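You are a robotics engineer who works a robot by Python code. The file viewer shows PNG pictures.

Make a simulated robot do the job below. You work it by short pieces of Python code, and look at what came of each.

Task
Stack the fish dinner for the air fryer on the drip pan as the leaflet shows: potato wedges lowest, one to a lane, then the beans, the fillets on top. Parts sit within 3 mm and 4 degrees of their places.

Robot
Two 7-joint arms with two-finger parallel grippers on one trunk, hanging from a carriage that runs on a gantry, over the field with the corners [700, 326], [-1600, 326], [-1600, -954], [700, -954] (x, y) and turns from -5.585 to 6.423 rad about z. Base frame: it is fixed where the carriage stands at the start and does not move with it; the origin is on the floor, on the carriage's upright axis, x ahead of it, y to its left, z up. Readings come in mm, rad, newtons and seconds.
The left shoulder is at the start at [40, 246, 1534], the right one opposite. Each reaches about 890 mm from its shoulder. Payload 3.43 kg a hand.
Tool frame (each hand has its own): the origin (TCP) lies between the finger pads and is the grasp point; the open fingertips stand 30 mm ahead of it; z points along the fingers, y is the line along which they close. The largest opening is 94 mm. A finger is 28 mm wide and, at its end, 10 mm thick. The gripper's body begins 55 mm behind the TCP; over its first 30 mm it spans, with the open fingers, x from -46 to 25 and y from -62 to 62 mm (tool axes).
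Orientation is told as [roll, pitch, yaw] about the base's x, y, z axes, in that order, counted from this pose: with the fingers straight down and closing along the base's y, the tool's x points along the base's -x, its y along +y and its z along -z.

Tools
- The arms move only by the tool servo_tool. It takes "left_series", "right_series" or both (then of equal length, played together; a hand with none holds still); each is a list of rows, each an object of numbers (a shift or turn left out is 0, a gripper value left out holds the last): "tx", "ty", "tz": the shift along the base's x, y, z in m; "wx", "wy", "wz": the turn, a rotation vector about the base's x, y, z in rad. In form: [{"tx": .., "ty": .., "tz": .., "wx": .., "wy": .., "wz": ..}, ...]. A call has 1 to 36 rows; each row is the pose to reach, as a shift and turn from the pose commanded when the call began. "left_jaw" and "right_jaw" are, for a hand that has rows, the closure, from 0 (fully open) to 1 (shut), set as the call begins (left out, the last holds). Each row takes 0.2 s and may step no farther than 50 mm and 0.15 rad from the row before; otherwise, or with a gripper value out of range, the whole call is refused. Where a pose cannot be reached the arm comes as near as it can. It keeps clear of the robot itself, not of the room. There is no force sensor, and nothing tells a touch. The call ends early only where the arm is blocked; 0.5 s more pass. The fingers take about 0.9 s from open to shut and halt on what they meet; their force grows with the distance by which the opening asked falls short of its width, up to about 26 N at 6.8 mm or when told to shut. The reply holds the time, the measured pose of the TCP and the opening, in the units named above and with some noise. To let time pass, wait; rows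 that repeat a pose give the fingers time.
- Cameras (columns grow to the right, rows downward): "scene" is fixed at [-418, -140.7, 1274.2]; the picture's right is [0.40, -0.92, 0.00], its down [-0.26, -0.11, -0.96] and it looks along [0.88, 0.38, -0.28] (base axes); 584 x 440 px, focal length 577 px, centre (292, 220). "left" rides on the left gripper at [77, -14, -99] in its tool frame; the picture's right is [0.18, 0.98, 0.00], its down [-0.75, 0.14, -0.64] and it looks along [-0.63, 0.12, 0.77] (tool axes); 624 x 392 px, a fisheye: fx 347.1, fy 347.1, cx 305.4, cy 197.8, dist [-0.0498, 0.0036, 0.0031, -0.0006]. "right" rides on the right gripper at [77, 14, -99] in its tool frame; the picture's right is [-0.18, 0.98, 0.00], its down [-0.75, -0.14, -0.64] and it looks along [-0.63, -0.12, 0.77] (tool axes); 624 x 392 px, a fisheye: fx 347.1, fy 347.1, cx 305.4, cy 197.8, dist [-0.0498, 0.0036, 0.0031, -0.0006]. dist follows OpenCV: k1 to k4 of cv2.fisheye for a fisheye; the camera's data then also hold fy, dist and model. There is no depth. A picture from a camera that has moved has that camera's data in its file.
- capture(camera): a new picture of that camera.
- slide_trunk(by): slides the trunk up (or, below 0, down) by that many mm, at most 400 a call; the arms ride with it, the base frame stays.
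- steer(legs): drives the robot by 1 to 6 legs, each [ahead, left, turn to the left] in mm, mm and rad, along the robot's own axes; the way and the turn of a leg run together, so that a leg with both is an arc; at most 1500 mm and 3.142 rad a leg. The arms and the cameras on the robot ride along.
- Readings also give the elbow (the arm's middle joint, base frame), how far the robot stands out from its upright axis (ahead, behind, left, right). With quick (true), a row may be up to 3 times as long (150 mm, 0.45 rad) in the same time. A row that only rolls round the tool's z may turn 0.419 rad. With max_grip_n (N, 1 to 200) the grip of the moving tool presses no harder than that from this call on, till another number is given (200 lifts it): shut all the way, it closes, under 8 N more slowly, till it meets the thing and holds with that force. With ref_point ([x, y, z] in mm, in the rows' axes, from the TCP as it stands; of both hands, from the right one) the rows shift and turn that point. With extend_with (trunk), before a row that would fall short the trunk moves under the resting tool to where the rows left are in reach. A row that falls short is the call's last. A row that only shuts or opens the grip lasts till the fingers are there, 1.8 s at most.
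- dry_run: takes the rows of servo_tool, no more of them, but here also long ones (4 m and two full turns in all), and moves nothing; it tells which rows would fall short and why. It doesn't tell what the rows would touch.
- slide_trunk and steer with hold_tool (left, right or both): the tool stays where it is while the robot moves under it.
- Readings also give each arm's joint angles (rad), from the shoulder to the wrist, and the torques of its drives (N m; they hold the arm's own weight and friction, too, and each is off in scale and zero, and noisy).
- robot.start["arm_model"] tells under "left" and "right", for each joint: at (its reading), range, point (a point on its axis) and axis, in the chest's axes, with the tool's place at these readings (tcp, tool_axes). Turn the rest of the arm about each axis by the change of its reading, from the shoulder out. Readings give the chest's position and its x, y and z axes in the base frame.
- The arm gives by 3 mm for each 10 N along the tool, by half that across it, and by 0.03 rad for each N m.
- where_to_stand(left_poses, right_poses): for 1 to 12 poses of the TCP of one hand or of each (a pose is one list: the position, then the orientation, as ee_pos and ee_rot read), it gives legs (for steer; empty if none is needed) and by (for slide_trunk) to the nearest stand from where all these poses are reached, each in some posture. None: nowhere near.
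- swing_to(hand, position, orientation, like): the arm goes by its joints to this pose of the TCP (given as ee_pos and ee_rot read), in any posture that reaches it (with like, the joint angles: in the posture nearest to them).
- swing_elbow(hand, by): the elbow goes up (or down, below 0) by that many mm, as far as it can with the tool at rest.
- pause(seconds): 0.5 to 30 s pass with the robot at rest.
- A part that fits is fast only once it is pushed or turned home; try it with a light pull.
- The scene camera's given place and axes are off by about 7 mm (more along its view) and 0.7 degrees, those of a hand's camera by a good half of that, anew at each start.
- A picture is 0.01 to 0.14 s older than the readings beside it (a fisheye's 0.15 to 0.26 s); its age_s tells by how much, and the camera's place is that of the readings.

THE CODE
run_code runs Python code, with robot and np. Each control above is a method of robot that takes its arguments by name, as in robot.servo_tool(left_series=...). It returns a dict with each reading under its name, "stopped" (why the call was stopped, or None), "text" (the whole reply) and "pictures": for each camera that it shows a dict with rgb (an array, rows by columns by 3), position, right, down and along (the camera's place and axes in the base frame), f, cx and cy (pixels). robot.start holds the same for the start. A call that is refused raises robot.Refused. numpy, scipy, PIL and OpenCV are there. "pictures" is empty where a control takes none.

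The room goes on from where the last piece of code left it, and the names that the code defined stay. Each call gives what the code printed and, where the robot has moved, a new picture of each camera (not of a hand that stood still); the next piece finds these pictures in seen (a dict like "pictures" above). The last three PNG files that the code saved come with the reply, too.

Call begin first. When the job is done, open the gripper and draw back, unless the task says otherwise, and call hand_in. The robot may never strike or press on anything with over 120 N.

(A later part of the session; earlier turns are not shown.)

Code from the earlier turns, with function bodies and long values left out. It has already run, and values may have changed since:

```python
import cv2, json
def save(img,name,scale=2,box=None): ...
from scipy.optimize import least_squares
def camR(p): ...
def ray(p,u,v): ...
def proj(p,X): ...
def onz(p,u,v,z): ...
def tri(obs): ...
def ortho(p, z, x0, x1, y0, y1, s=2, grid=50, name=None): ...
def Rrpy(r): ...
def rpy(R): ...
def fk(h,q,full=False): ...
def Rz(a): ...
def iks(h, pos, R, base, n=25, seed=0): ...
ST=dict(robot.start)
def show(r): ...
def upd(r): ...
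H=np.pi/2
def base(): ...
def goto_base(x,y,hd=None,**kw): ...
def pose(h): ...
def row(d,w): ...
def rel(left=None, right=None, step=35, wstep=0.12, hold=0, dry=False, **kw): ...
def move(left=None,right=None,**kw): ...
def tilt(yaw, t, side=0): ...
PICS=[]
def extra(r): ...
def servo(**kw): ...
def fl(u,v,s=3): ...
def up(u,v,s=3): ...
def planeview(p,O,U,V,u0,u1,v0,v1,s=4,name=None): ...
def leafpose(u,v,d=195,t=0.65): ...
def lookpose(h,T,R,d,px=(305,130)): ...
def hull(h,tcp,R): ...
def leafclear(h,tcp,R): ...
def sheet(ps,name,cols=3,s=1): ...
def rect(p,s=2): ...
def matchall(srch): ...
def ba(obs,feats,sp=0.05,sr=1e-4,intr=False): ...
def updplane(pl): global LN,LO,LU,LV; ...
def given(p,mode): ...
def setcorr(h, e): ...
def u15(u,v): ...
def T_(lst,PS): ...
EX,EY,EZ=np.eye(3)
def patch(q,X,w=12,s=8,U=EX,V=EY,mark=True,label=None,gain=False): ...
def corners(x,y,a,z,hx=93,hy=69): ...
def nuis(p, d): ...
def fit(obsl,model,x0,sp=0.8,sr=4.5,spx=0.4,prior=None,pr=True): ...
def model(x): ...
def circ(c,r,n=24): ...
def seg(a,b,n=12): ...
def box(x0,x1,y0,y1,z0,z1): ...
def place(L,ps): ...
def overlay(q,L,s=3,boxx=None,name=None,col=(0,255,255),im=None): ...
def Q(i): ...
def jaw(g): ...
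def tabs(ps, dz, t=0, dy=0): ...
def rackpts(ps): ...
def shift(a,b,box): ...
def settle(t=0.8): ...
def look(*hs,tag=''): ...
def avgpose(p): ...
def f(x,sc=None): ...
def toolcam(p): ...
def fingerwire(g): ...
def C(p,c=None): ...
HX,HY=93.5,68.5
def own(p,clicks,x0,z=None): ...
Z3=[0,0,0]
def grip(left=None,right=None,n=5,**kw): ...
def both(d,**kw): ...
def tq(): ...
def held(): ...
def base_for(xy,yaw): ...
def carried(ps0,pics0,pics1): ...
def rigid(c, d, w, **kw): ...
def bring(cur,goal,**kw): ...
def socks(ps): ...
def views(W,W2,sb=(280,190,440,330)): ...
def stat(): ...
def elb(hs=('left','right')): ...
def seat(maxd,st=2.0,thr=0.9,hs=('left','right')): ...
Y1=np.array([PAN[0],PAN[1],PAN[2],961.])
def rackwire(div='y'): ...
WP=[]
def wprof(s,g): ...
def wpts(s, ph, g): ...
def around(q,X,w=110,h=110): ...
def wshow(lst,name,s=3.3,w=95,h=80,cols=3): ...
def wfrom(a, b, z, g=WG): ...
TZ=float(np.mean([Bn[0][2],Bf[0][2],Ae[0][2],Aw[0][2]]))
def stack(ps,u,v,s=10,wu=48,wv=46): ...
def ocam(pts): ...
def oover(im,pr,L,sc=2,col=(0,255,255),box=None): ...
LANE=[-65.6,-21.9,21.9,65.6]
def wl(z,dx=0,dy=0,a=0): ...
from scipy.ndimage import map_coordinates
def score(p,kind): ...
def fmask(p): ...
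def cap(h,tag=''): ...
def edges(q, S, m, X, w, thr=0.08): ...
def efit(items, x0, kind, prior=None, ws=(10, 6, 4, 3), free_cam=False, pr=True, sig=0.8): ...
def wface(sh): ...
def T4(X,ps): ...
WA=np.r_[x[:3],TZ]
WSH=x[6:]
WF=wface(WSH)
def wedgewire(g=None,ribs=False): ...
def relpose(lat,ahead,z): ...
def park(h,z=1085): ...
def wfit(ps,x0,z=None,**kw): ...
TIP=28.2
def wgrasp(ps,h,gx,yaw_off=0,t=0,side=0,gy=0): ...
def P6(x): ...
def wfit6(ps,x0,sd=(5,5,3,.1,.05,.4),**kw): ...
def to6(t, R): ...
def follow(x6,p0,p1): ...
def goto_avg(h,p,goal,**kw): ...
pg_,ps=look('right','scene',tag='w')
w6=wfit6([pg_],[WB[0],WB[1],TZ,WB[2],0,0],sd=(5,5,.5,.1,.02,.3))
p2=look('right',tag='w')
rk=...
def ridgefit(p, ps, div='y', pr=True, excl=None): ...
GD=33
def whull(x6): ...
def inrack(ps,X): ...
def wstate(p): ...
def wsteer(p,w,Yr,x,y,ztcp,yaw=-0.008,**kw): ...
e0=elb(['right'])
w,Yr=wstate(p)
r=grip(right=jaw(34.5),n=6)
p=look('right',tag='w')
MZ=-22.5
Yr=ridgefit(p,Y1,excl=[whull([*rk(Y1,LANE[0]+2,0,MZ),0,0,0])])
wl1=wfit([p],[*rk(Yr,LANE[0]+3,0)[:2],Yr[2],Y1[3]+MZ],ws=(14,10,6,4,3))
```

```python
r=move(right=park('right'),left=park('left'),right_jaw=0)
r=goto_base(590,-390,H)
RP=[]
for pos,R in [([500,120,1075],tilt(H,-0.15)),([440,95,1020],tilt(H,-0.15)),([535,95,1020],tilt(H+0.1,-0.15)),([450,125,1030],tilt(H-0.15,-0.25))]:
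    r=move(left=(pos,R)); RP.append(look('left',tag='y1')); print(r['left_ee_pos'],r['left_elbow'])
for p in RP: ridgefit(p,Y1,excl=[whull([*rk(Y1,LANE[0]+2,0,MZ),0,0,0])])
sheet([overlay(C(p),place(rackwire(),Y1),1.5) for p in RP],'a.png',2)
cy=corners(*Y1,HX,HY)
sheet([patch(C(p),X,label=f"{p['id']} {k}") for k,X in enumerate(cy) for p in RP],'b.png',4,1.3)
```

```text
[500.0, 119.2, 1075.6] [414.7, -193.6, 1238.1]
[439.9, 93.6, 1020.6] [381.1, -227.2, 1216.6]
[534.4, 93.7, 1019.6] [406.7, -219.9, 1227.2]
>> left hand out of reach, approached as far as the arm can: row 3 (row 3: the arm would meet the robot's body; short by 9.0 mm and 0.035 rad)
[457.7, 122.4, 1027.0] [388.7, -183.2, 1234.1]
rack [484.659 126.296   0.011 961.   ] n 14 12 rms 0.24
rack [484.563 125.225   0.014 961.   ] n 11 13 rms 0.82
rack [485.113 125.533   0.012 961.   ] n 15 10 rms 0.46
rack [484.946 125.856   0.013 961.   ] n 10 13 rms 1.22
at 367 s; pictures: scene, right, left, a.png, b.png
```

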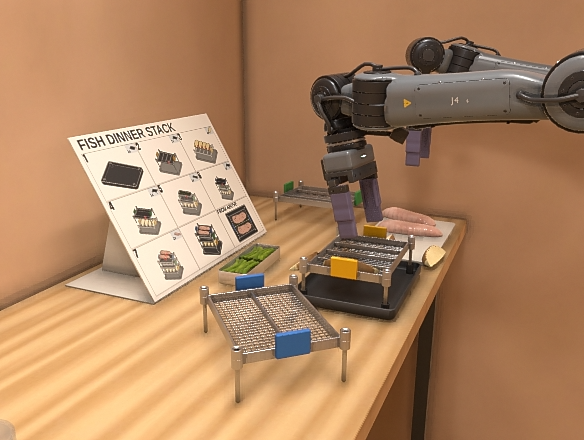

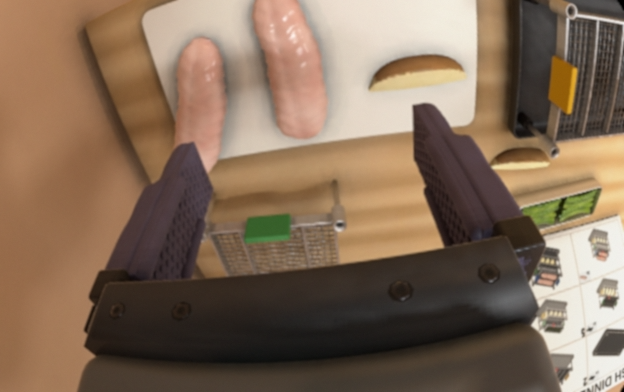

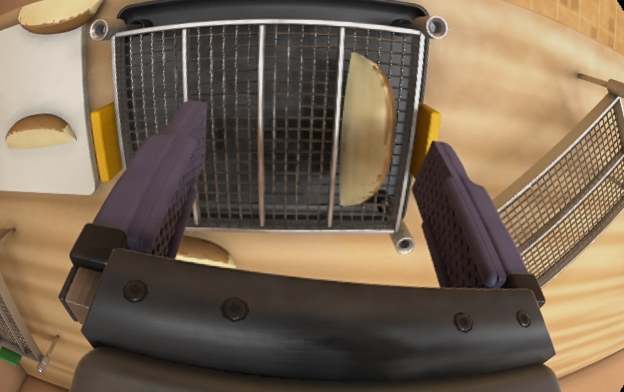

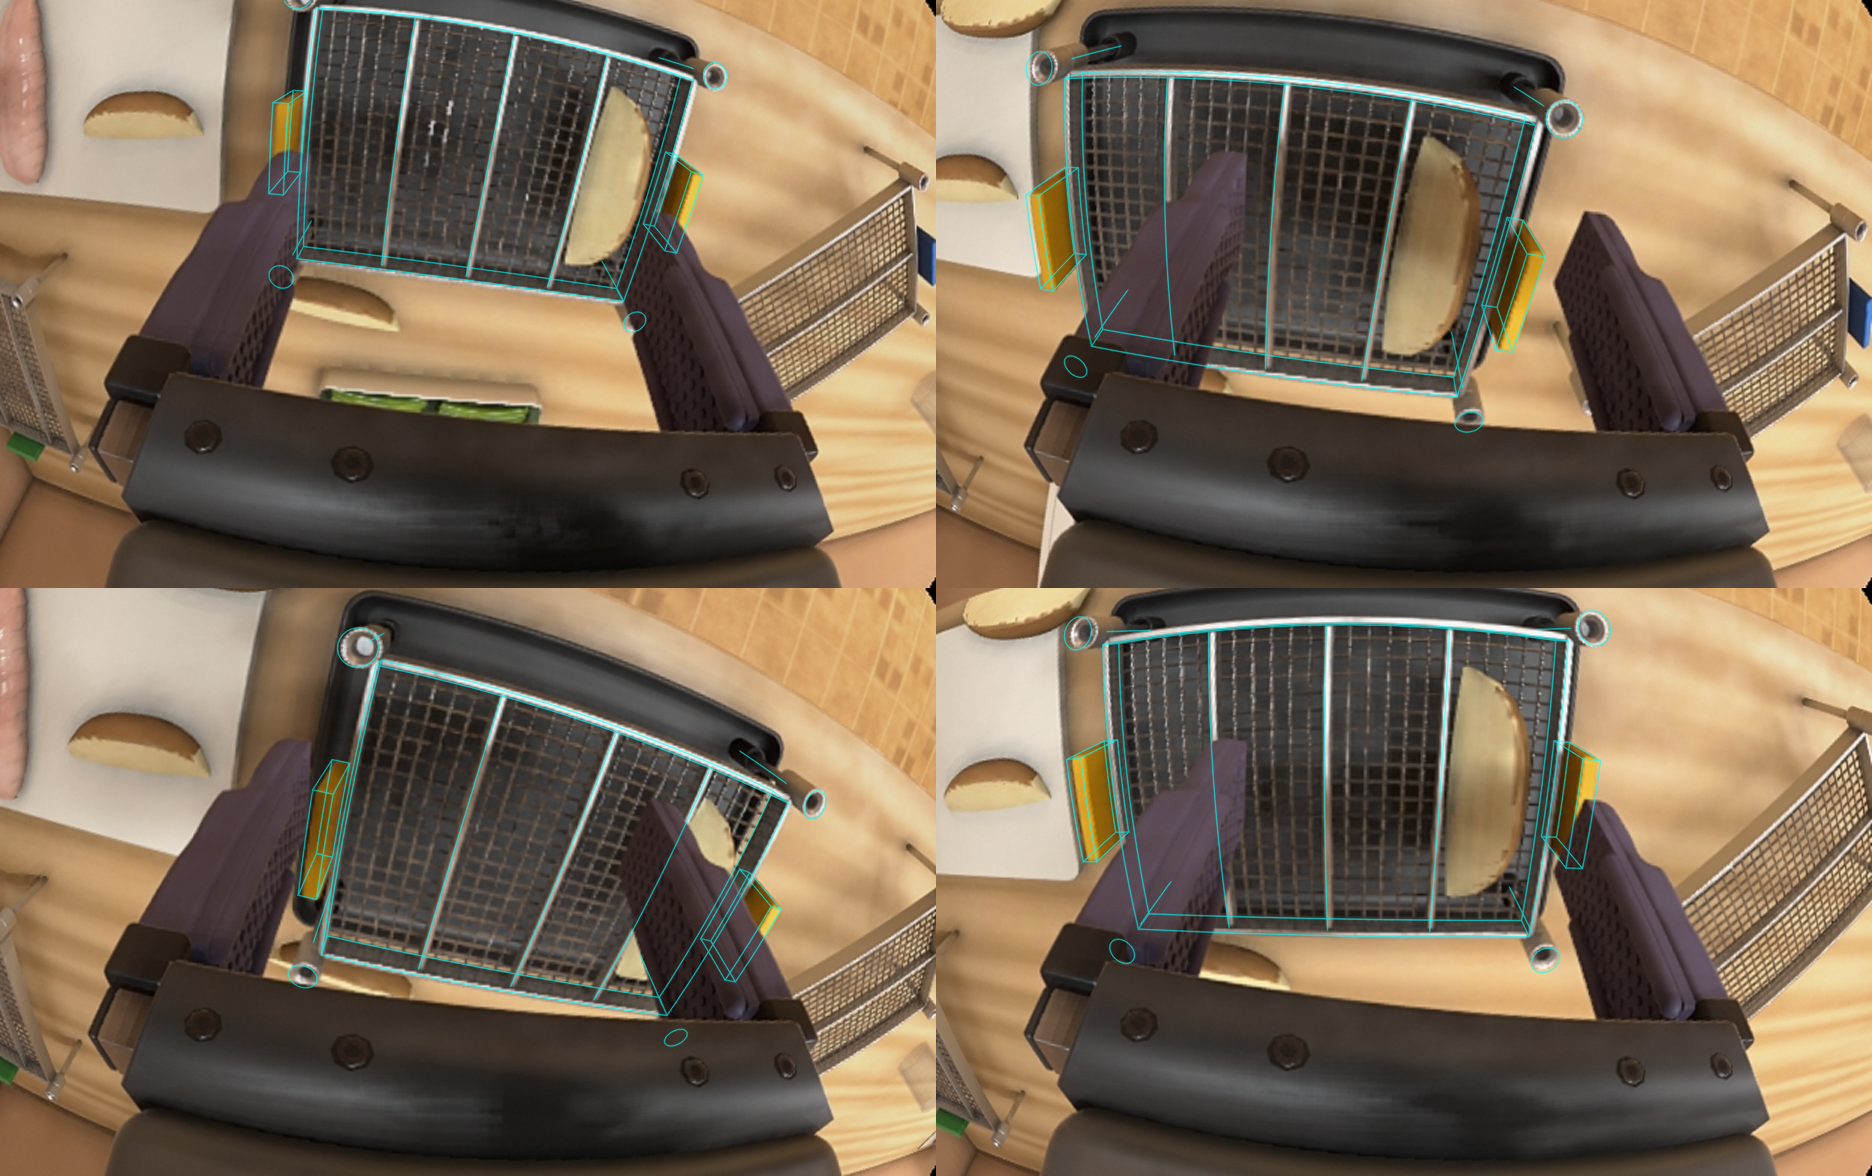

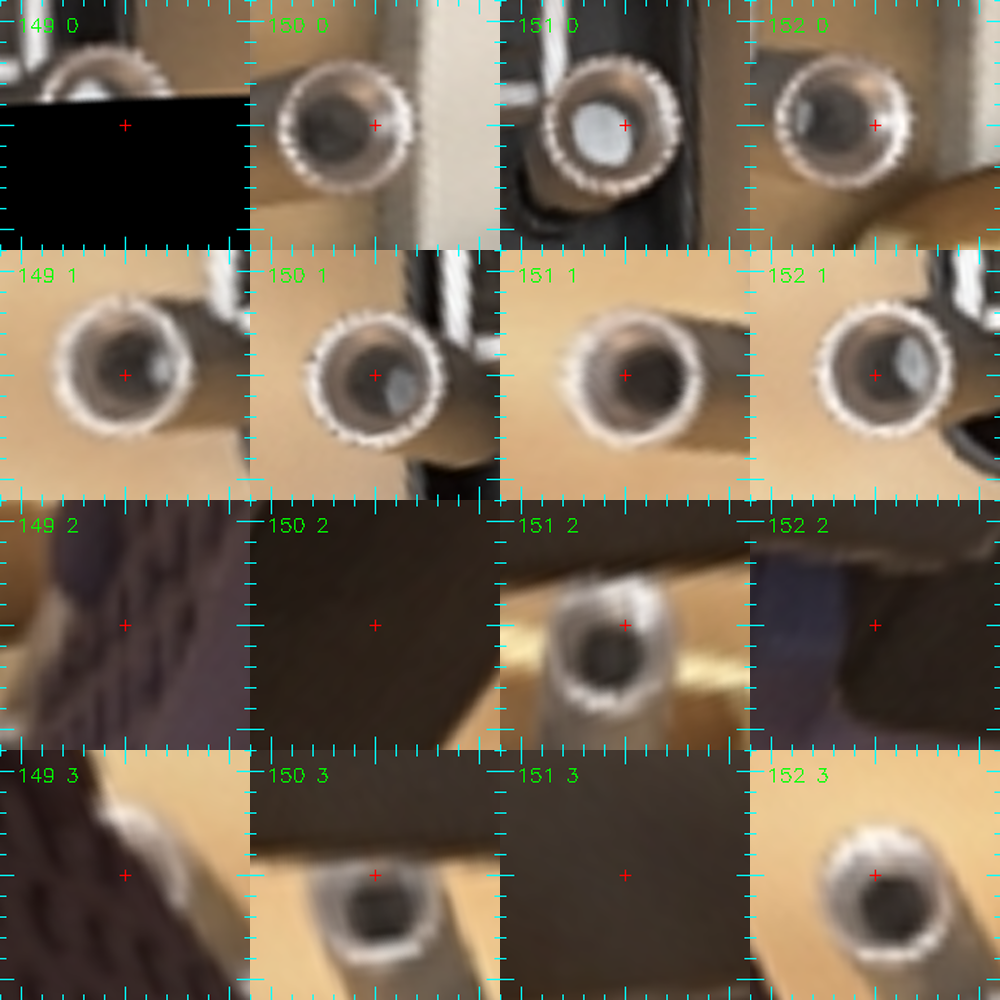

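```python
oc=[(150,0,-2.8,-.15),(151,0,-1.2,0),(152,0,-3.1,.45),(149,1,-.2,.8),(150,1,0,-.4),(151,1,.6,-.3),(152,1,.8,.55),(151,2,-1.2,-1.5),(152,3,1.0,-1.8)]
OY=[(i,k,proj(C(PICS[i]),cy[k]+[a,b,0])) for i,k,a,b in oc]
x,nu=fit(OY,lambda x:dict(enumerate(corners(*x))),[*Y1,HX,HY])
x,nu=fit(OY,lambda x:dict(enumerate(corners(*x,HX,HY))),[*Y1]); print(nu)
RG=dict(dv=43.75,zd=-14,fx=88.9,fy=63.9,zf=-10,gd=33)
def rsegs(div,g):
    segs=[]
    for y in np.arange(-50,51,20):
        for x,z in ([(a*g['dv'],g['zd']) for a in(-1,0,1)] if div=='y' else [])+[(-g['fx'],g['zf']),(g['fx'],g['zf'])]:
            if abs(x)>80 and abs(y)<35: continue
            segs.append((np.array([x,y,z]),EY,EX))
    for x in np.arange(-76,77,21.7):
        for y,z in [(-g['fy'],g['zf']),(g['fy'],g['zf'])]+{'y':[],'b':[(0,g['zd'])],'g':[(-g['gd'],g['zd']),(g['gd'],g['zd'])]}[div]: segs.append((np.array([x,y,z]),EX,EY))
    return segs
def rmeas(p,q,ps,div,excl,w=3.5):
    g=cv2.GaussianBlur(p['rgb'].astype(np.float32),(0,0),.6)[...,2]; m=fmask(p).copy()
    for X in (excl or []): cv2.fillConvexPoly(m,cv2.convexHull(np.round(proj(q,X)).astype(np.int32)),0)
    m=cv2.erode(m,np.ones((3,3),np.uint8),borderValue=0); out=[]
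    for i,(c,t,n) in enumerate(rsegs(div,RG)):
        k=np.arange(-w-1,w+1.01,.15); X=c+np.linspace(-7,7,15)[:,None,None]*t+k[None,:,None]*n; uv=proj(q,T4(X,ps))
        if (map_coordinates(m,[uv[...,1],uv[...,0]],order=0,cval=0)==0).any(): continue
        v=map_coordinates(g,[uv[...,1],uv[...,0]],order=1).mean(0); j=v.argmax()
        if j<8 or j>len(k)-9: continue
        lo=max(v[:j].min(),v[j:].min())
        if v[j]-lo<22: continue
        ww=np.clip(v-(lo+v[j])/2,0,None)*(np.abs(k-k[j])<2.5); off=(ww*k).sum()/ww.sum()
        a=proj(q,T4(c+off*n,ps)); d=proj(q,T4(c+off*n+t,ps))-a; out.append((i,a,np.array([d[1],-d[0]])/np.linalg.norm(d)))
    return out
def rfit(pics,ps,div='y',excl=None,geo=(),zsd=0.7,pr=True,cups=()):
    ps=np.array(ps,float); z0=ps[3]; n=4+len(geo); x=np.r_[ps,[RG[k] for k in geo],np.zeros(6*len(pics))]; multi=len(pics)>1
    cam=lambda k,x:nuis(pics[k],x[n+6*k:n+6*k+6]) if multi else C(pics[0])
    for it in range(2):
        M=[rmeas(p,cam(k,x),x[:4],div,excl) for k,p in enumerate(pics)]
        def f(x):
            g=dict(RG); g.update(zip(geo,x[4:n])); S=np.array([s[0] for s in rsegs(div,g)]); r=[]; r2=[]
            for k,m in enumerate(M):
                q=cam(k,x)
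                if m: r.append(np.sum((proj(q,T4(S[[a[0] for a in m]],x[:4]))-[a[1] for a in m])*[a[2] for a in m],1)/.5)
                r2+=[(proj(q,corners(*x[:4],HX,HY)[c])-uv)/.3 for i,c,uv in cups if i==pics[k]['id']]
            r=np.concatenate(r); r=np.sign(r)*np.sqrt(np.log1p(r**2))
            return np.r_[r,np.ravel(r2),(x[3]-z0)/zsd,(x[:2]-ps[:2])/5,(x[n:].reshape(-1,6)/[.5,.5,.5,1.2,1.2,1.2]).ravel()]
        s=least_squares(f,x,x_scale='jac',max_nfev=30); x=s.x
    N=sum(map(len,M))
    if pr: print('rack',x[:n].round(3),[len(m) for m in M],'rms',np.sqrt(np.mean(s.fun[:N]**2)).round(2))
    return x[:n],{p['id']:x[n+6*k:n+6*k+6] for k,p in enumerate(pics)}
ex=[whull([*rk(Y1,LANE[0]+3,0,MZ),0,0,0])]
xx,nu=rfit(RP,x,excl=ex,geo=('dv','zd','fx','fy','zf'),zsd=5,cups=OY)
RG.update(zip(('dv','zd','fx','fy','zf'),xx[4:])); Y1=xx[:4]
for p in RP+[PICS[i] for i in range(143,149) if PICS[i]['cam']=='right']: print(p['id'],end=' '); rfit([p],Y1,excl=ex+([whull(follow(w6,pg_,p))] if p['gap']<33 else []))
def f_(x): return T4(WF,x)
x=efit([(p,f_) for p in (RP[0],RP[1],RP[3])],[*rk(Y1,LANE[0]+3,0)[:2],Y1[2],Y1[3]+MZ],'wedge',free_cam=True); print(inrack(Y1,x[[0,1,3]]),x[2]-Y1[2])
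```

```text
x [484.8117, 126.2669, 0.0119, 958.5986, 93.4059, 68.5768] 
sd [0.299 0.594 0.001 1.16  0.603 0.482] rms 0.4502647929092008 max 1.0855839575589243
x [484.8234, 126.2051, 0.0118, 958.5096] 
sd [0.29  0.276 0.001 0.331] rms 0.48430058661449044 max 1.0758640042306666
{149: array([ 0.323, -0.332, -0.18 , -0.159, -0.33 ,  0.323]), 150: array([ 0.017,  0.213, -0.002,  0.076,  0.066, -0.472]), 151: array([-0.016,  0.109, -0.624,  0.005, -0.209, -0.461]), 152: array([-0.324,  0.009,  0.806, -0.28 , -0.194,  0.658])}
rack [484.879 126.239   0.012 958.677  43.764 -13.25   89.044  64.061 -10.363] [26, 24, 26, 22] rms 0.25
149 rack [484.593 126.832   0.013 959.505] [26] rms 0.18
150 rack [484.8   126.035   0.013 958.624] [24] rms 0.18
151 rack [484.762 126.107   0.013 958.987] [26] rms 0.22
152 rack [485.164 126.047   0.012 957.52 ] [22] rms 0.24
143 Traceback (most recent call last):
  File "code65", line 50, in <module>
    for p in RP+[PICS[i] for i in range(143,149) if PICS[i]['cam']=='right']: print(p['id'],end=' '); rfit([p],Y1,excl=ex+([whull(follow(w6,pg_,p))] if p['gap']<33 else []))
                                                                                                      ~~~~^^^^^^^^^^^^^^^^^^^^^^^^^^^^^^^^^^^^^^^^^^^^^^^^^^^^^^^^^^^^^^^^^^^
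  File "code65", line 43, in rfit
    s=least_squares(f,x,x_scale='jac',max_nfev=30); x=s.x
  File "code65", line 41, in f
    r=np.concatenate(r); r=np.sign(r)*np.sqrt(np.log1p(r**2))
ValueError: need at least one array to concatenate
at 367 s; pictures: none, as the robot has not moved
```

```python
for p in [PICS[i] for i in range(144,149) if PICS[i]['cam']=='right']:
    print(p['id'],end=' '); rfit([p],Y1,excl=ex+([whull(follow(w6,pg_,p))] if p['gap']<33 else []),zsd=2)
def lanemeas(pics,guess,rack,div='y',z=None,show_=None):
    # guess: list of (x,y,yaw) in the rack frame; every picture is tied to the rack it shows
    z=MZ if z is None else z
    ex=[whull([*rk(rack,g[0],g[1],z),rack[2]+g[2],0,0]) for g in guess]; res=[]; ims=[]
    for p in pics:
        Yr,_=rfit([p],rack,div,ex,zsd=2,pr=False); out=[]; W=[]
        for g in guess:
            try:
                w=wfit([p],[*rk(Yr,g[0],g[1])[:2],Yr[2]+g[2],Yr[3]+z],ws=(12,8,5,3),pr=False); a=inrack(Yr,w[[0,1,3]]); out.append([a[0],a[1],w[2]-Yr[2]]); W+=place(wedgewire(),w)
            except Exception as e: out.append([np.nan]*3)
        print(p['id'],Yr.round(2),np.round(out,2).tolist()); res.append(out)
        ims.append(overlay(C(p),W+place(rackwire(div),Yr),2.4,(110,0,500,280)))
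    if show_: sheet(ims,show_,2)
    return np.array(res)
x=efit([(p,lambda x:T4(WF,x)) for p in (RP[0],RP[1],RP[3])],[*rk(Y1,LANE[0]+3,0)[:2],Y1[2],Y1[3]+MZ],'wedge',free_cam=True); print(inrack(Y1,x[[0,1,3]]),x[2]-Y1[2])
lanemeas([RP[0],RP[1],RP[3],PICS[148]],[(LANE[0]+3,1,0)],Y1,show_='a.png')
```

```text
144 rack [485.309 127.187   0.012 959.164] [19] rms 0.24
145 rack [483.986 126.621   0.014 959.16 ] [16] rms 0.19
146 rack [484.692 126.722   0.014 958.862] [17] rms 0.22
147 rack [486.149 125.648   0.013 958.645] [17] rms 0.21
148 rack [484.572 126.457   0.01  958.48 ] [16] rms 0.24
fit [422.606, 124.761, 0.008, 942.588] n [69, 67, 67] rms 0.52
[-62.287  -0.715 -16.089] -0.004197580693308811
149 [484.6  126.79   0.01 959.69] [[-64.5, 2.31, -0.02]]
150 [484.8  126.04   0.01 958.62] [[-63.28, -0.44, -0.02]]
152 [485.17 126.06   0.01 957.36] [[-63.4, 0.19, -0.01]]
148 [484.59 126.46   0.01 958.46] [[-62.52, -1.79, -0.0]]
at 367 s; pictures: a.png
```

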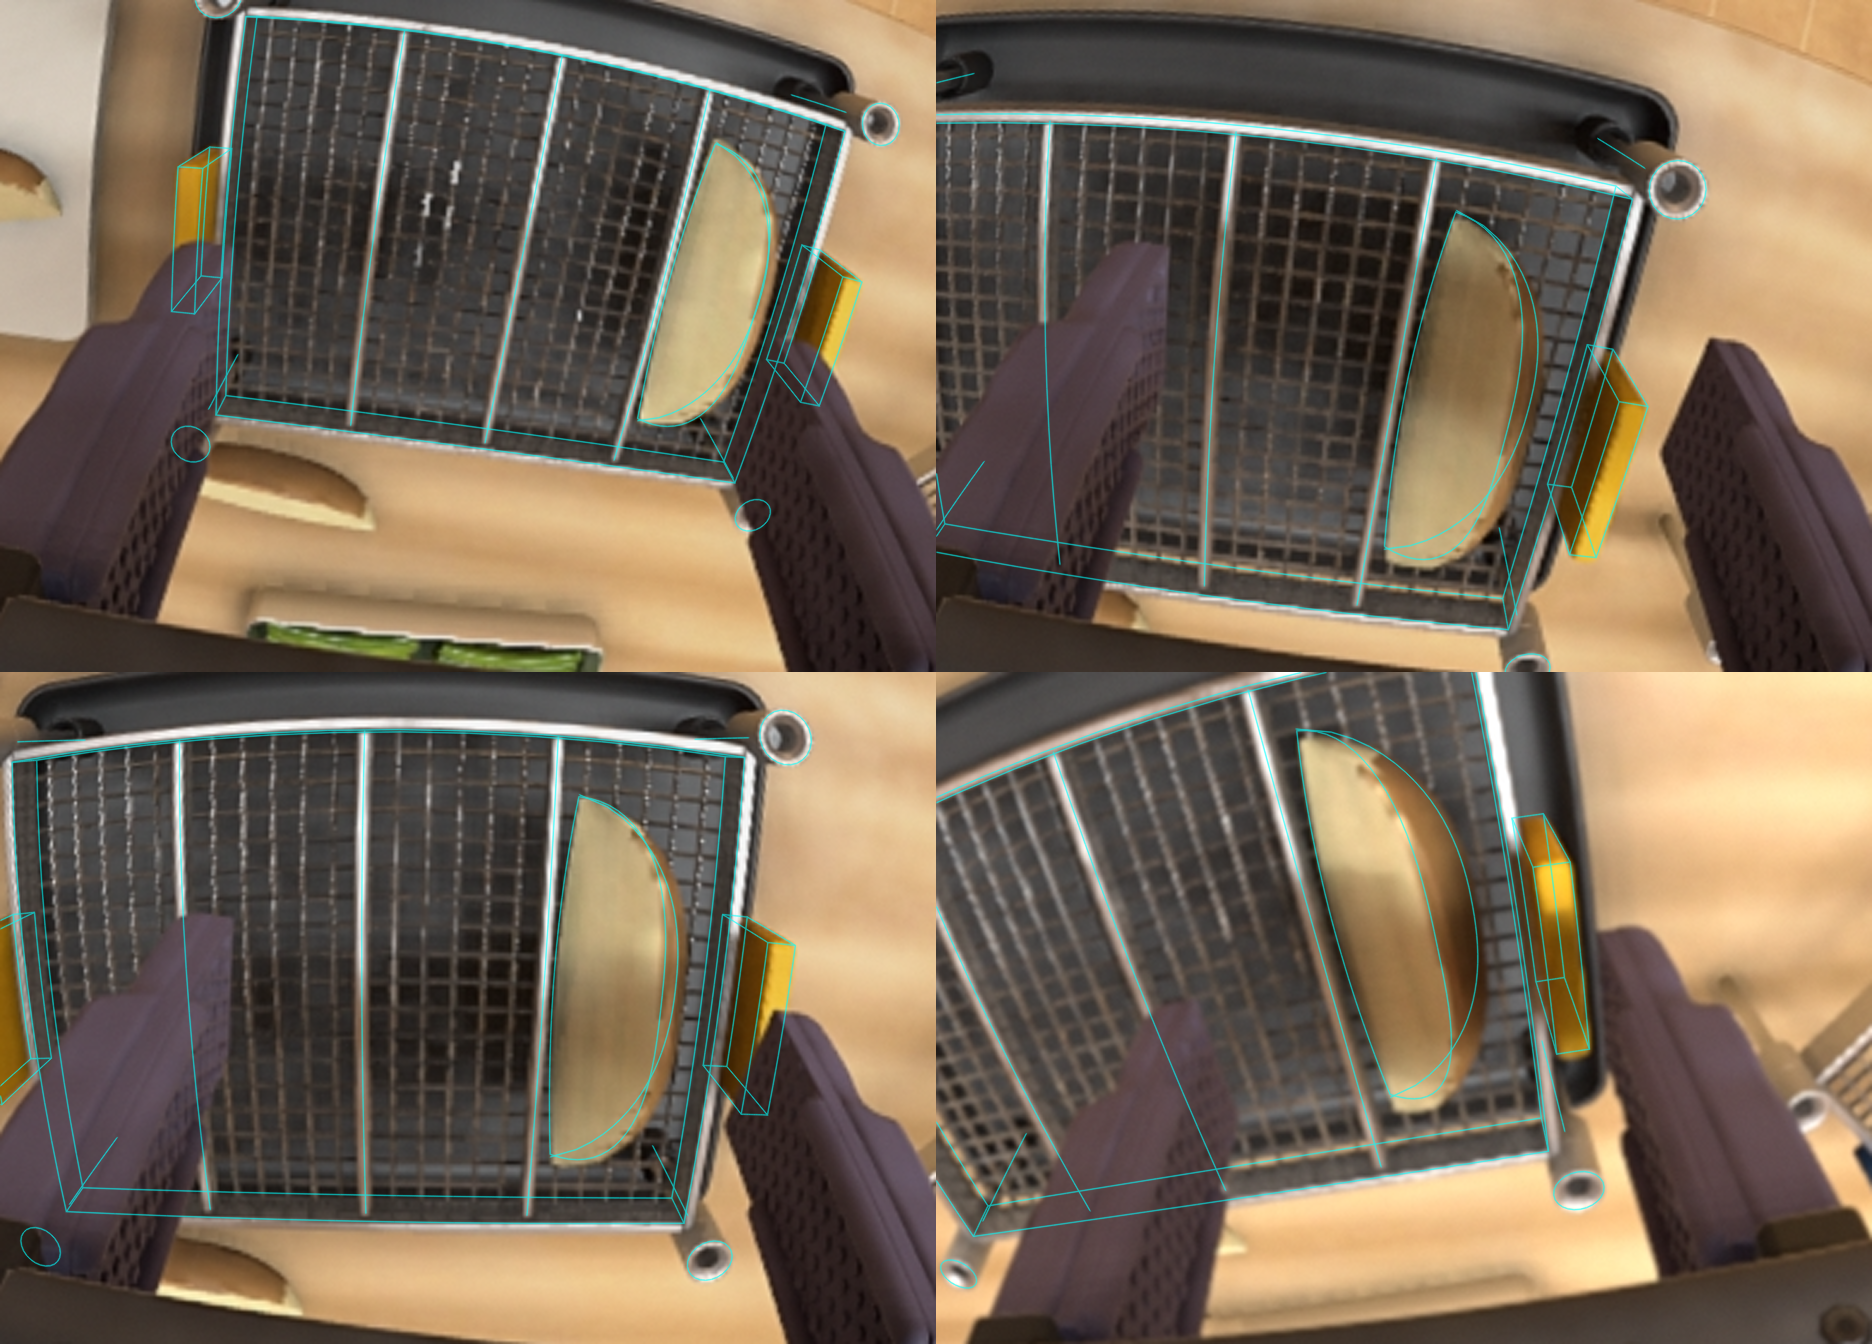

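```python
edges0=edges
def edges(q,S,m,X,w,thr=0.08):
    idx,uv,n=edges0(q,S,m,X,w,thr)
    if w>4 or not len(idx): return idx,uv,n
    k=np.arange(-3.5,3.51,.25); Pn=uv[:,None]+k[None,:,None]*n[:,None]
    v=np.stack([map_coordinates(q['rgb'][...,c].astype(np.float32),[Pn[...,1],Pn[...,0]],order=1,mode='nearest') for c in range(3)],-1)
    a=v[:,:4].mean(1); b=v[:,-4:].mean(1); d=a-b; nn=(d*d).sum(1)
    t=np.clip(((v-b[:,None])*d[:,None]).sum(-1)/np.maximum(nn,1)[:,None],0,1)
    off=(t.mean(1)-.5)*7.25; ok=nn>25**2
    return idx[ok],(uv+off[:,None]*n)[ok],n[ok]
it=[(p,lambda x:T4(wface(x[6:]),[*x[0:3],TZ])) for p in(WP[0],WP[1],WP[2],WP[4],WP[6])]+[(p,lambda x:T4(wface(x[6:]),[*x[3:6],TZ])) for p in(WP[1],WP[2],WP[3],WP[4],WP[5],WP[6])]
xs=efit(it,np.r_[WA[:3],673.1,311.67,0.038,WSH],'wedge',free_cam=True,ws=(4,3))
r=move(left=([505,110,1010],tilt(H+1.0,0.1))); RP.append(look('left',tag='y1'))
r=move(left=([430,40,1010],tilt(H-0.1,0.35))); RP.append(look('left',tag='y1'))
x=efit([(p,lambda x:T4(WF,x)) for p in (RP[0],RP[1],RP[3],RP[4],RP[5])],[*rk(Y1,LANE[0]+3,0)[:2],Y1[2],Y1[3]+MZ],'wedge',free_cam=True); print(inrack(Y1,x[[0,1,3]]),x[2]-Y1[2])
sheet([overlay(C(p),place(wedgewire(),x)+place(rackwire(),Y1),3.3,(170,0,450,280)) for p in RP[4:]],'a.png',2)
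sheet([cv2.resize(p['rgb'][0:280,170:450],None,fx=3.3,fy=3.3,interpolation=cv2.INTER_CUBIC) for p in RP[4:]],'b.png',2)
```

```text
fit [563.04, 257.098, 1.468, 672.6, 311.614, 0.044, 48.199, 2.873, -0.167, 0.123, 0.69, 28.647, 3.757, 1.436, -0.01] n [69, 67, 68, 66, 39, 47, 57, 41, 27, 49, 43] rms 0.51
fit [421.316, 125.899, 0.01, 938.985] n [69, 54, 65, 55, 67] rms 0.75
[-63.562   0.44  -19.692] -0.002730215227255908
at 374 s; pictures: scene, left, a.png, b.png
```

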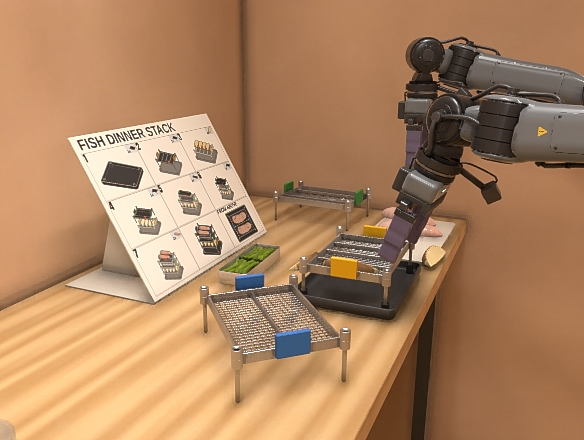

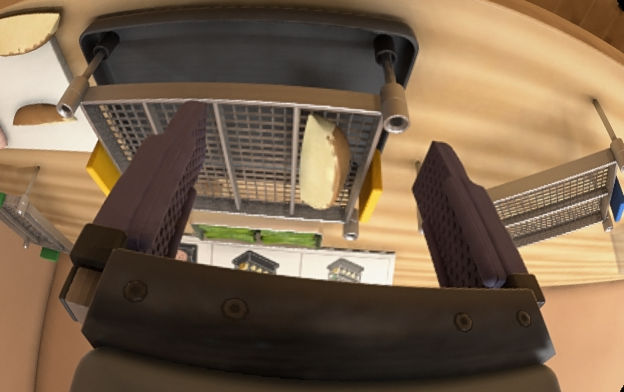

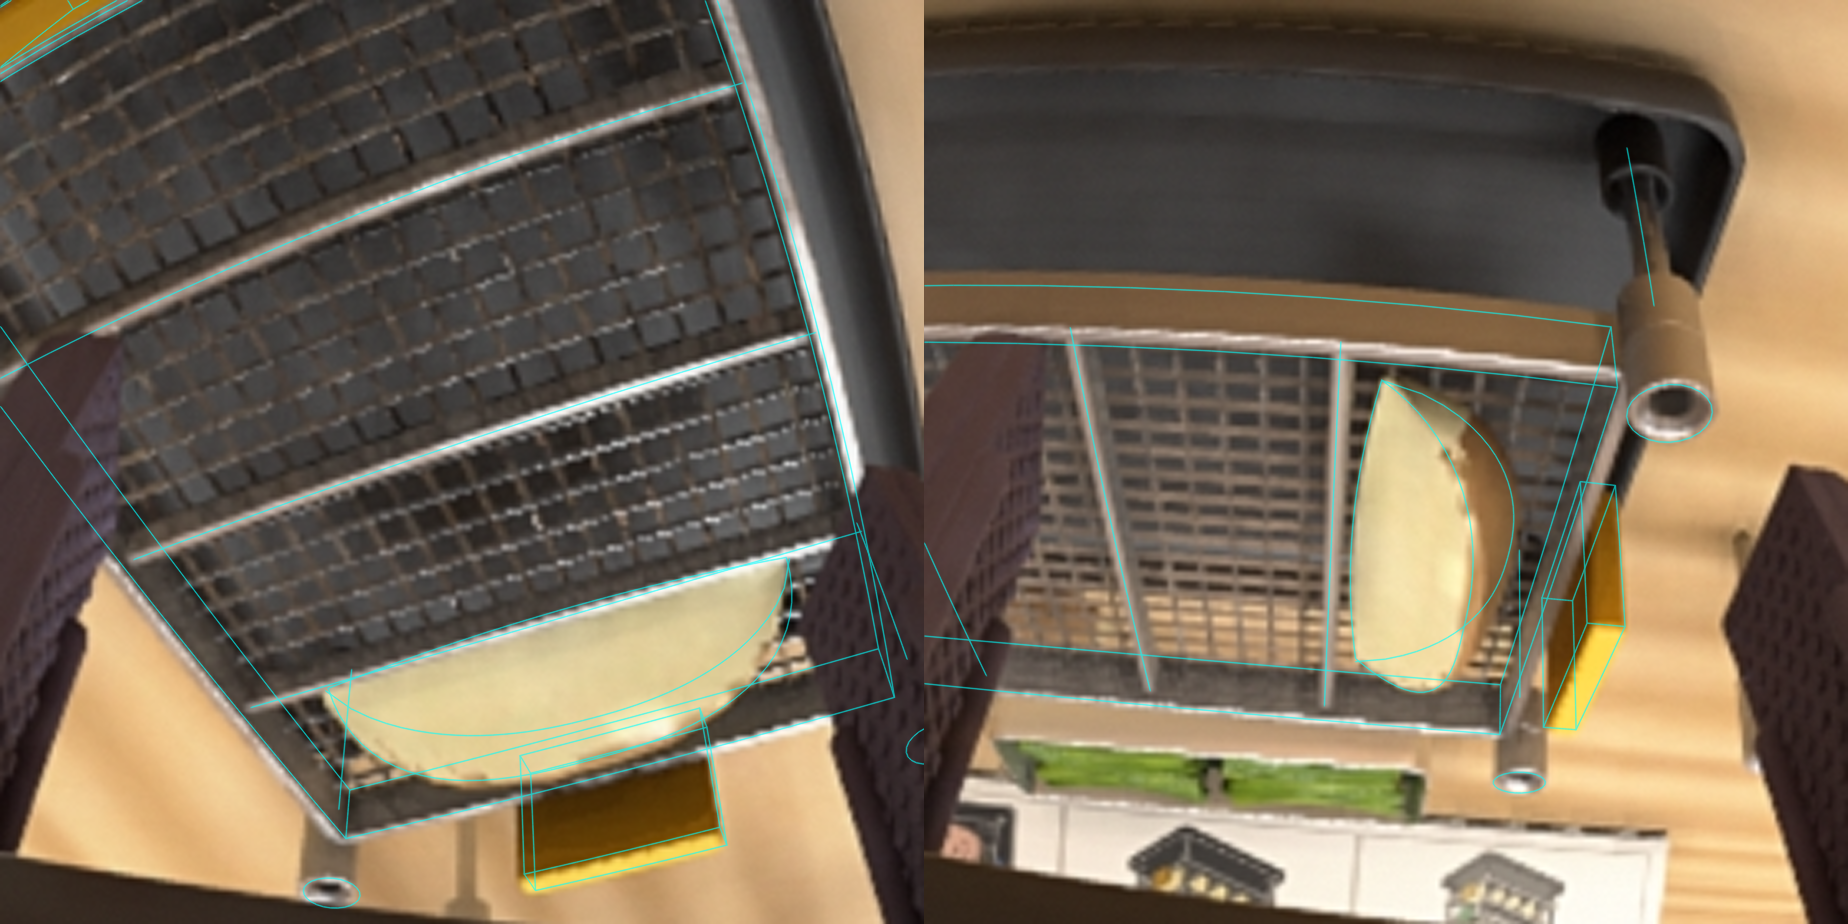

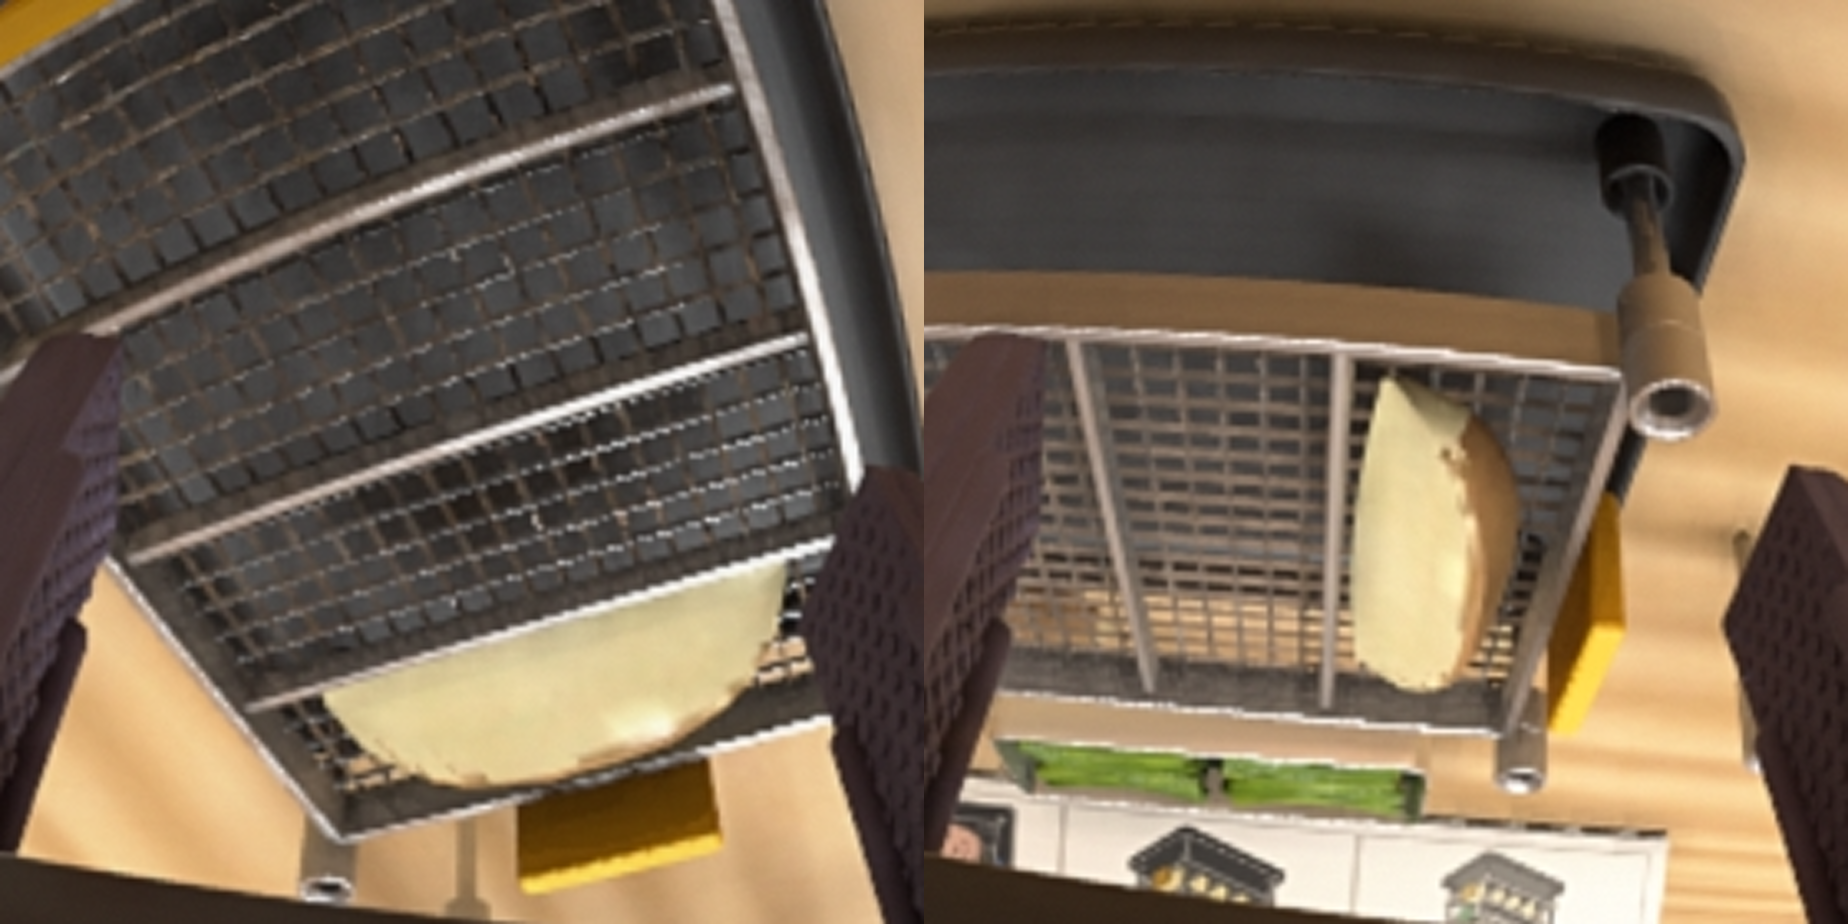

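```python
WSH=xs[6:]; WF=wface(WSH); MZ=-20.7; WDX=-0.4
m=lanemeas([RP[0],RP[1],RP[3],RP[5]],[(LANE[0]+2.5,0,0)],Y1); wx=np.mean(m[:,0,0]); print(np.mean(m,0))
def overrack(rack,x,y,ztip,yaw=0,t=0):
    R=tilt(H+rack[2]+yaw,t); return rk(rack,x,y,ztip)-TIP*R[:,2],R
r=move(left=overrack(Y1,wx+3.7+3.5-30,0,25),left_jaw=jaw(60),step=25)
def inpic(h,rack,div,ex,goal,**kw):
    # look, tie the hand to the rack in the picture, go to goal given in the rack frame
    p=look(h); Yr,_=rfit([p],rack,div,ex,zsd=1.5,pr=False); goto_avg(h,p,overrack(Yr,*goal),**kw); return p
ex=[whull([*rk(Y1,wx,0,MZ),0,0,0])]
inpic('left',Y1,'y',ex,(wx+3.7+3.5-30,0,MZ+10),step=8)
def wnow(h,guess):
    p=look(h); m=lanemeas([p],guess,Y1,show_='a.png')[0]; Yr,_=rfit([p],Y1,'y',ex,zsd=2,pr=False); print('  tcp',inrack(Yr,avgpose(p)[0]).round(2),p['gap']); return m
m=wnow('left',[(wx,0,0)])
for i in range(2):
    rel(left=([-1.8,0,0],Z3)); m=wnow('left',[(wx,0,0)])
```

```text
149 [484.6  126.79   0.01 959.69] [[-63.01, 0.14, -0.02]]
150 [484.8  126.04   0.01 958.62] [[-63.58, -0.7, -0.0]]
152 [485.17 126.06   0.01 957.36] [[-63.69, -0.16, -0.0]]
154 [484.52 125.27   0.01 958.91] [[-63.62, 2.37, -0.0]]
[[-63.475   0.413  -0.008]]
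156 [484.19 127.09   0.01 958.38] [[-63.76, -0.83, 0.01]]
  tcp [-85.97  -0.05  18.38] 60.0
157 [484.73 127.13   0.01 958.18] [[-63.91, -0.35, 0.01]]
  tcp [-87.22   0.54  18.45] 60.0
158 [484.33 126.95   0.01 958.23] [[-65.27, -0.89, 0.01]]
  tcp [-89.02  -0.15  18.74] 60.0
at 381 s; pictures: scene, left, a.png
```

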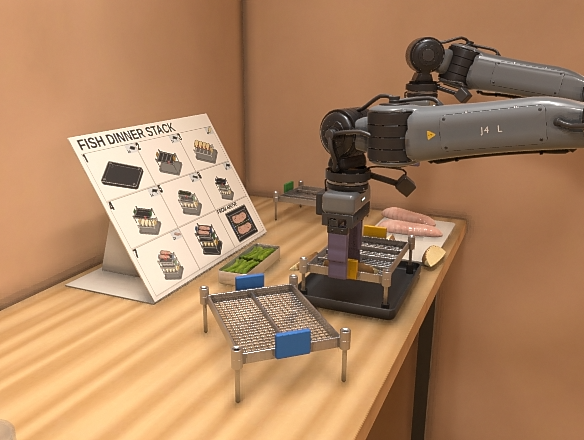

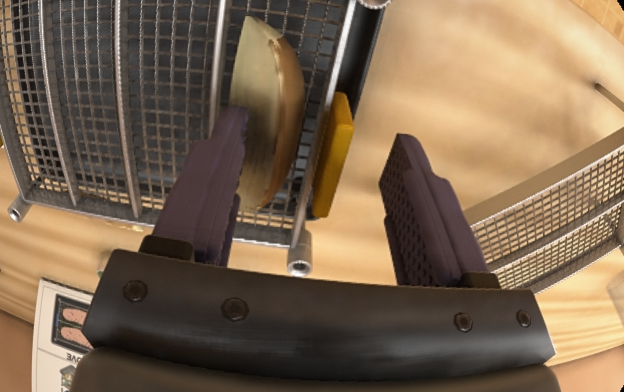

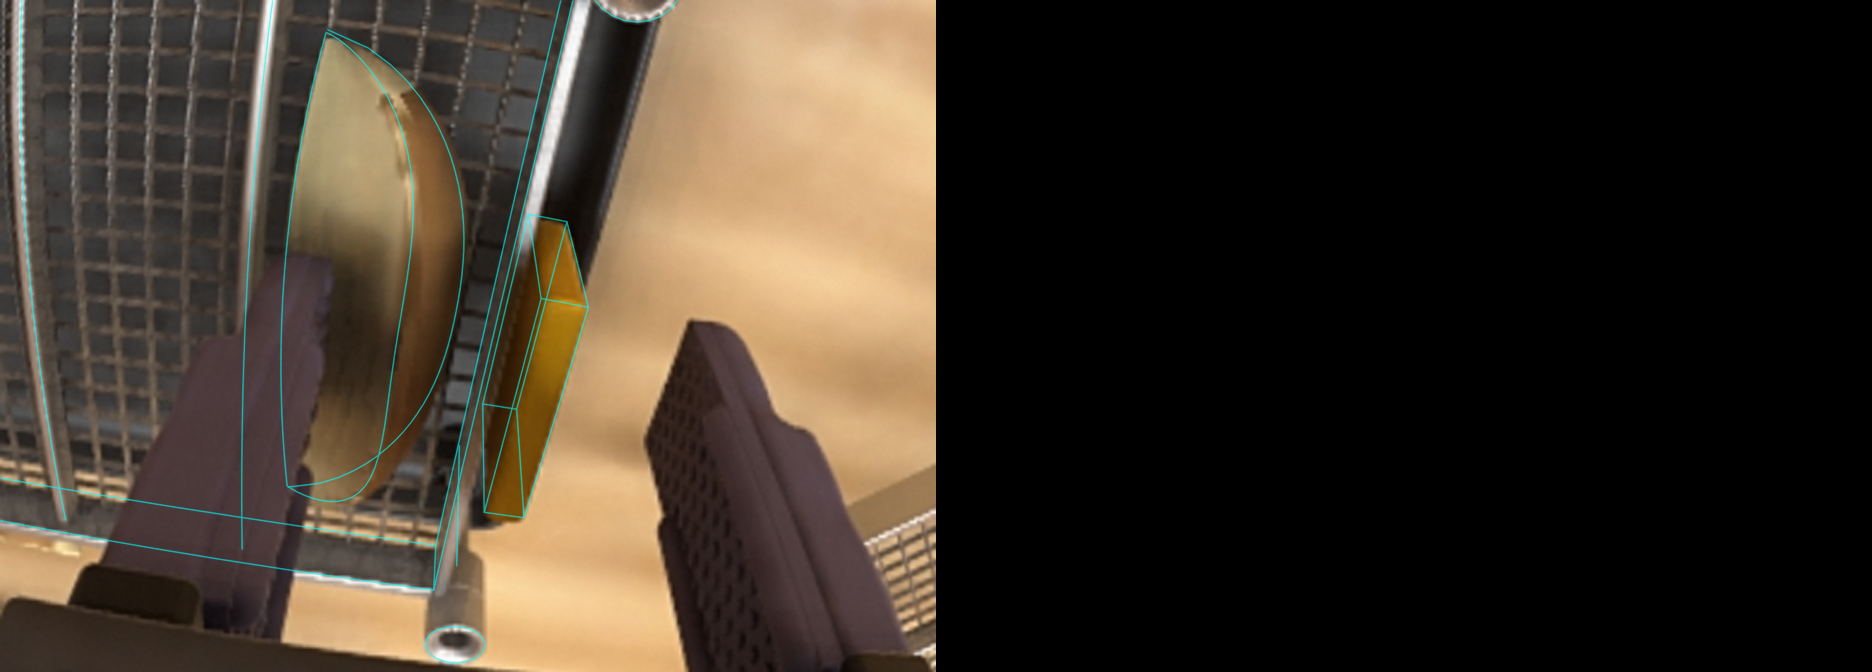

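```python
rel(left=([-1.0,0,0],Z3)); m=wnow('left',[(wx-2,0,0)])
rel(left=([2,0,0],Z3)); rel(left=([0,0,40],Z3),step=12)
r=move(left=overrack(Y1,-55,-15,45,t=-0.2),left_jaw=0)
p=look('left'); lanemeas([p],[(LANE[0],0,0)],Y1,show_='a.png')
```

```text
159 [484.95 126.33   0.01 957.39] [[-67.11, -1.06, 0.01]]
  tcp [-90.73   0.26  18.66] 60.0
160 [484.56 126.77   0.01 957.9 ] [[-66.69, -0.03, -0.01]]
at 385 s; pictures: scene, left, a.png
```

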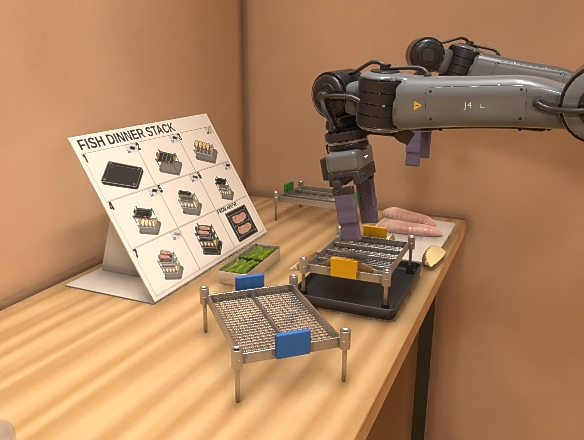

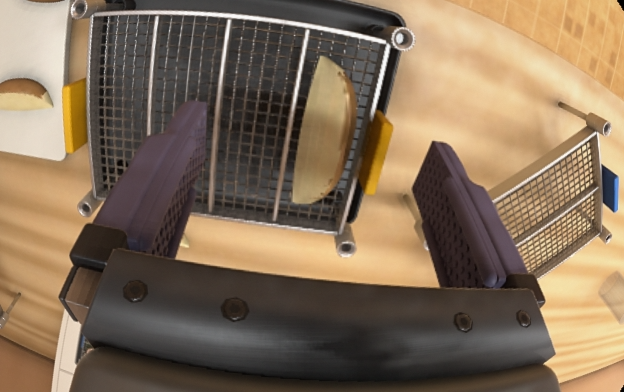

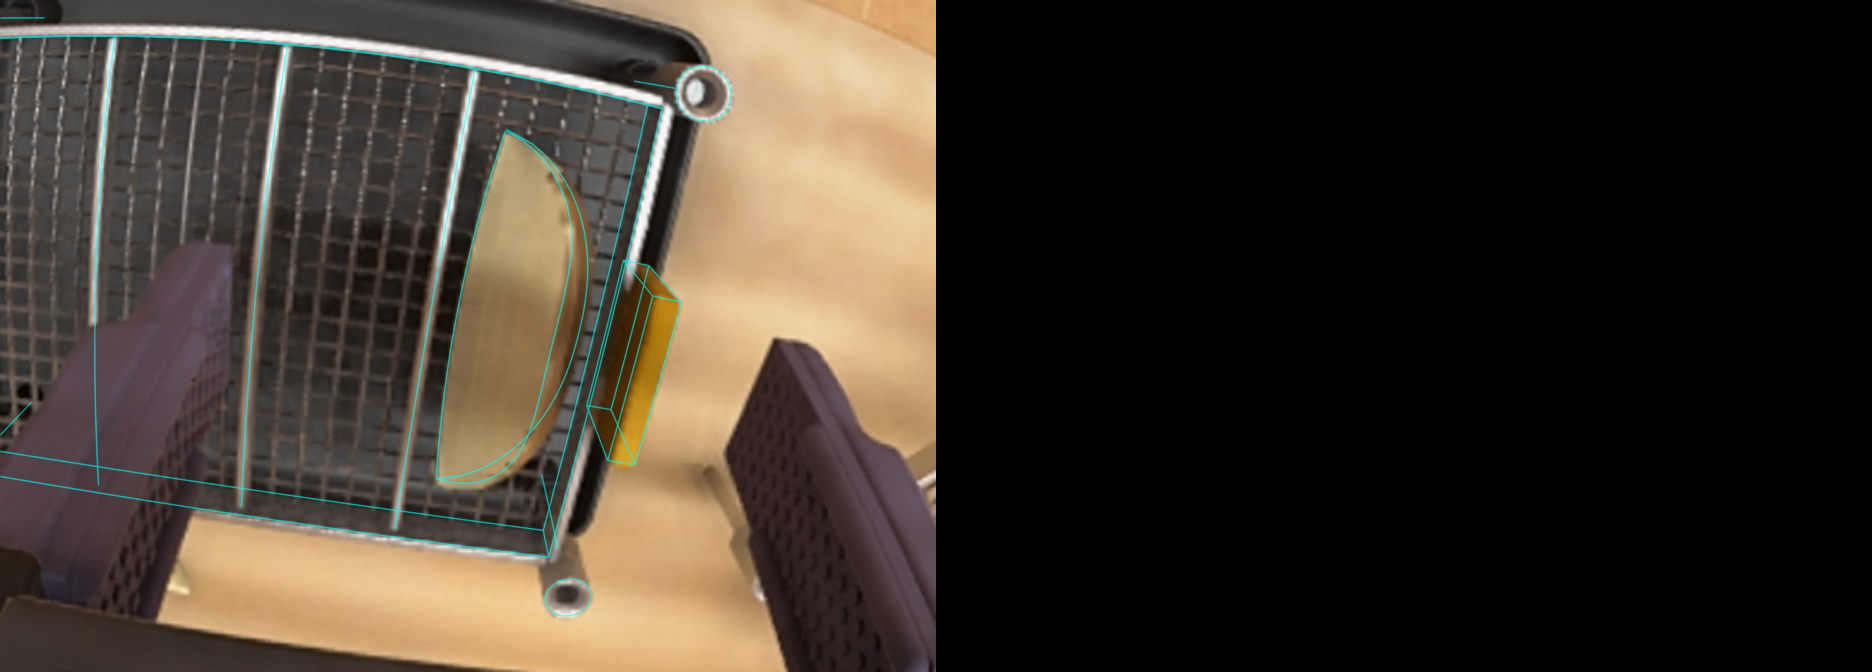

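```python
def stand_for(h,xy,ahead=465,lat=110):
    return goto_base(xy[0]+(lat if h=='left' else -lat),xy[1]-ahead,H)
def whover(W,z=None,op=46):
    g=wgrasp(W,45,0); t,R=pose('right')
    move(right=([g[0][0],g[0][1],max(t[2],1010)],g[1]),right_jaw=jaw(op)); move(right=g,step=20)
    p=look('right',tag='w'); W=wfit([p],W,ws=(16,10,6,4,3))
    overlay(C(p),place(wedgewire(),W),3,(120,0,500,290),'a.png'); return W,p
def wpick(W,p,press=-1.6):
    global pg_,w6
    goto_avg('right',p,wgrasp(W,3.5,0),step=10)
    p=look('right',tag='w'); W=wfit([p],W); e0=elb(['right'])
    goto_avg('right',p,wgrasp(W,press,0),step=2)
    print('down',ST['right_ee_pos'],ST['right_ee_rot'],elb(['right'])-e0)
    grip(right=1,max_grip_n=6,n=9)
    pg_=look('right',tag='w'); print('gap',pg_['gap'],avgpose(pg_)[0])
    w6=wfit6([pg_],[W[0],W[1],W[3],W[2],0,0],sd=(5,5,.4,.1,.015,.05))
    rel(right=([0,0,8],Z3),step=1.2); settle(1.5)
    p=cap('right'); print('gap',p['gap']); pred=follow(w6,pg_,p)
    overlay(C(p),place(wedgewire(),P6(pred)),3,(190,0,420,260),'b.png')
    return p['gap']>29.3
move(left=park('left'),right=park('right'))
stand_for('right',WA[:2],455,90)
WA=np.r_[xs[:3],TZ]
WA,p=whover(WA); show(ST)
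```

```text
>> right hand out of reach, approached as far as the arm can: row 1 (row 1: the arm would meet the robot's body; short by 10.0 mm and 0.105 rad)
fit [563.435, 256.708, 1.465] n [64] rms 0.49
t 394.4 stop None
left [256.9, 290.4, 1084.9] [-0.001, 0.004, 1.573] gap 94.1 elb [271.1, -53.3, 1212.2] q [0.227, -0.148, 0.182, 1.618, -0.641, -1.88, 0.473]
right [563.7, 258.3, 955.2] [-0.001, 0.002, 3.039] gap 45.9 elb [727.7, -23.0, 1219.1] q [0.326, 0.056, -0.391, 1.18, -1.014, -1.37, -0.105]
[470.8, -202.2, 1.574] [473.2, -198.2, 1533.6] [542.0, 94.0, 311.0, 323.0]
at 394 s; pictures: scene, right, left, a.png
```

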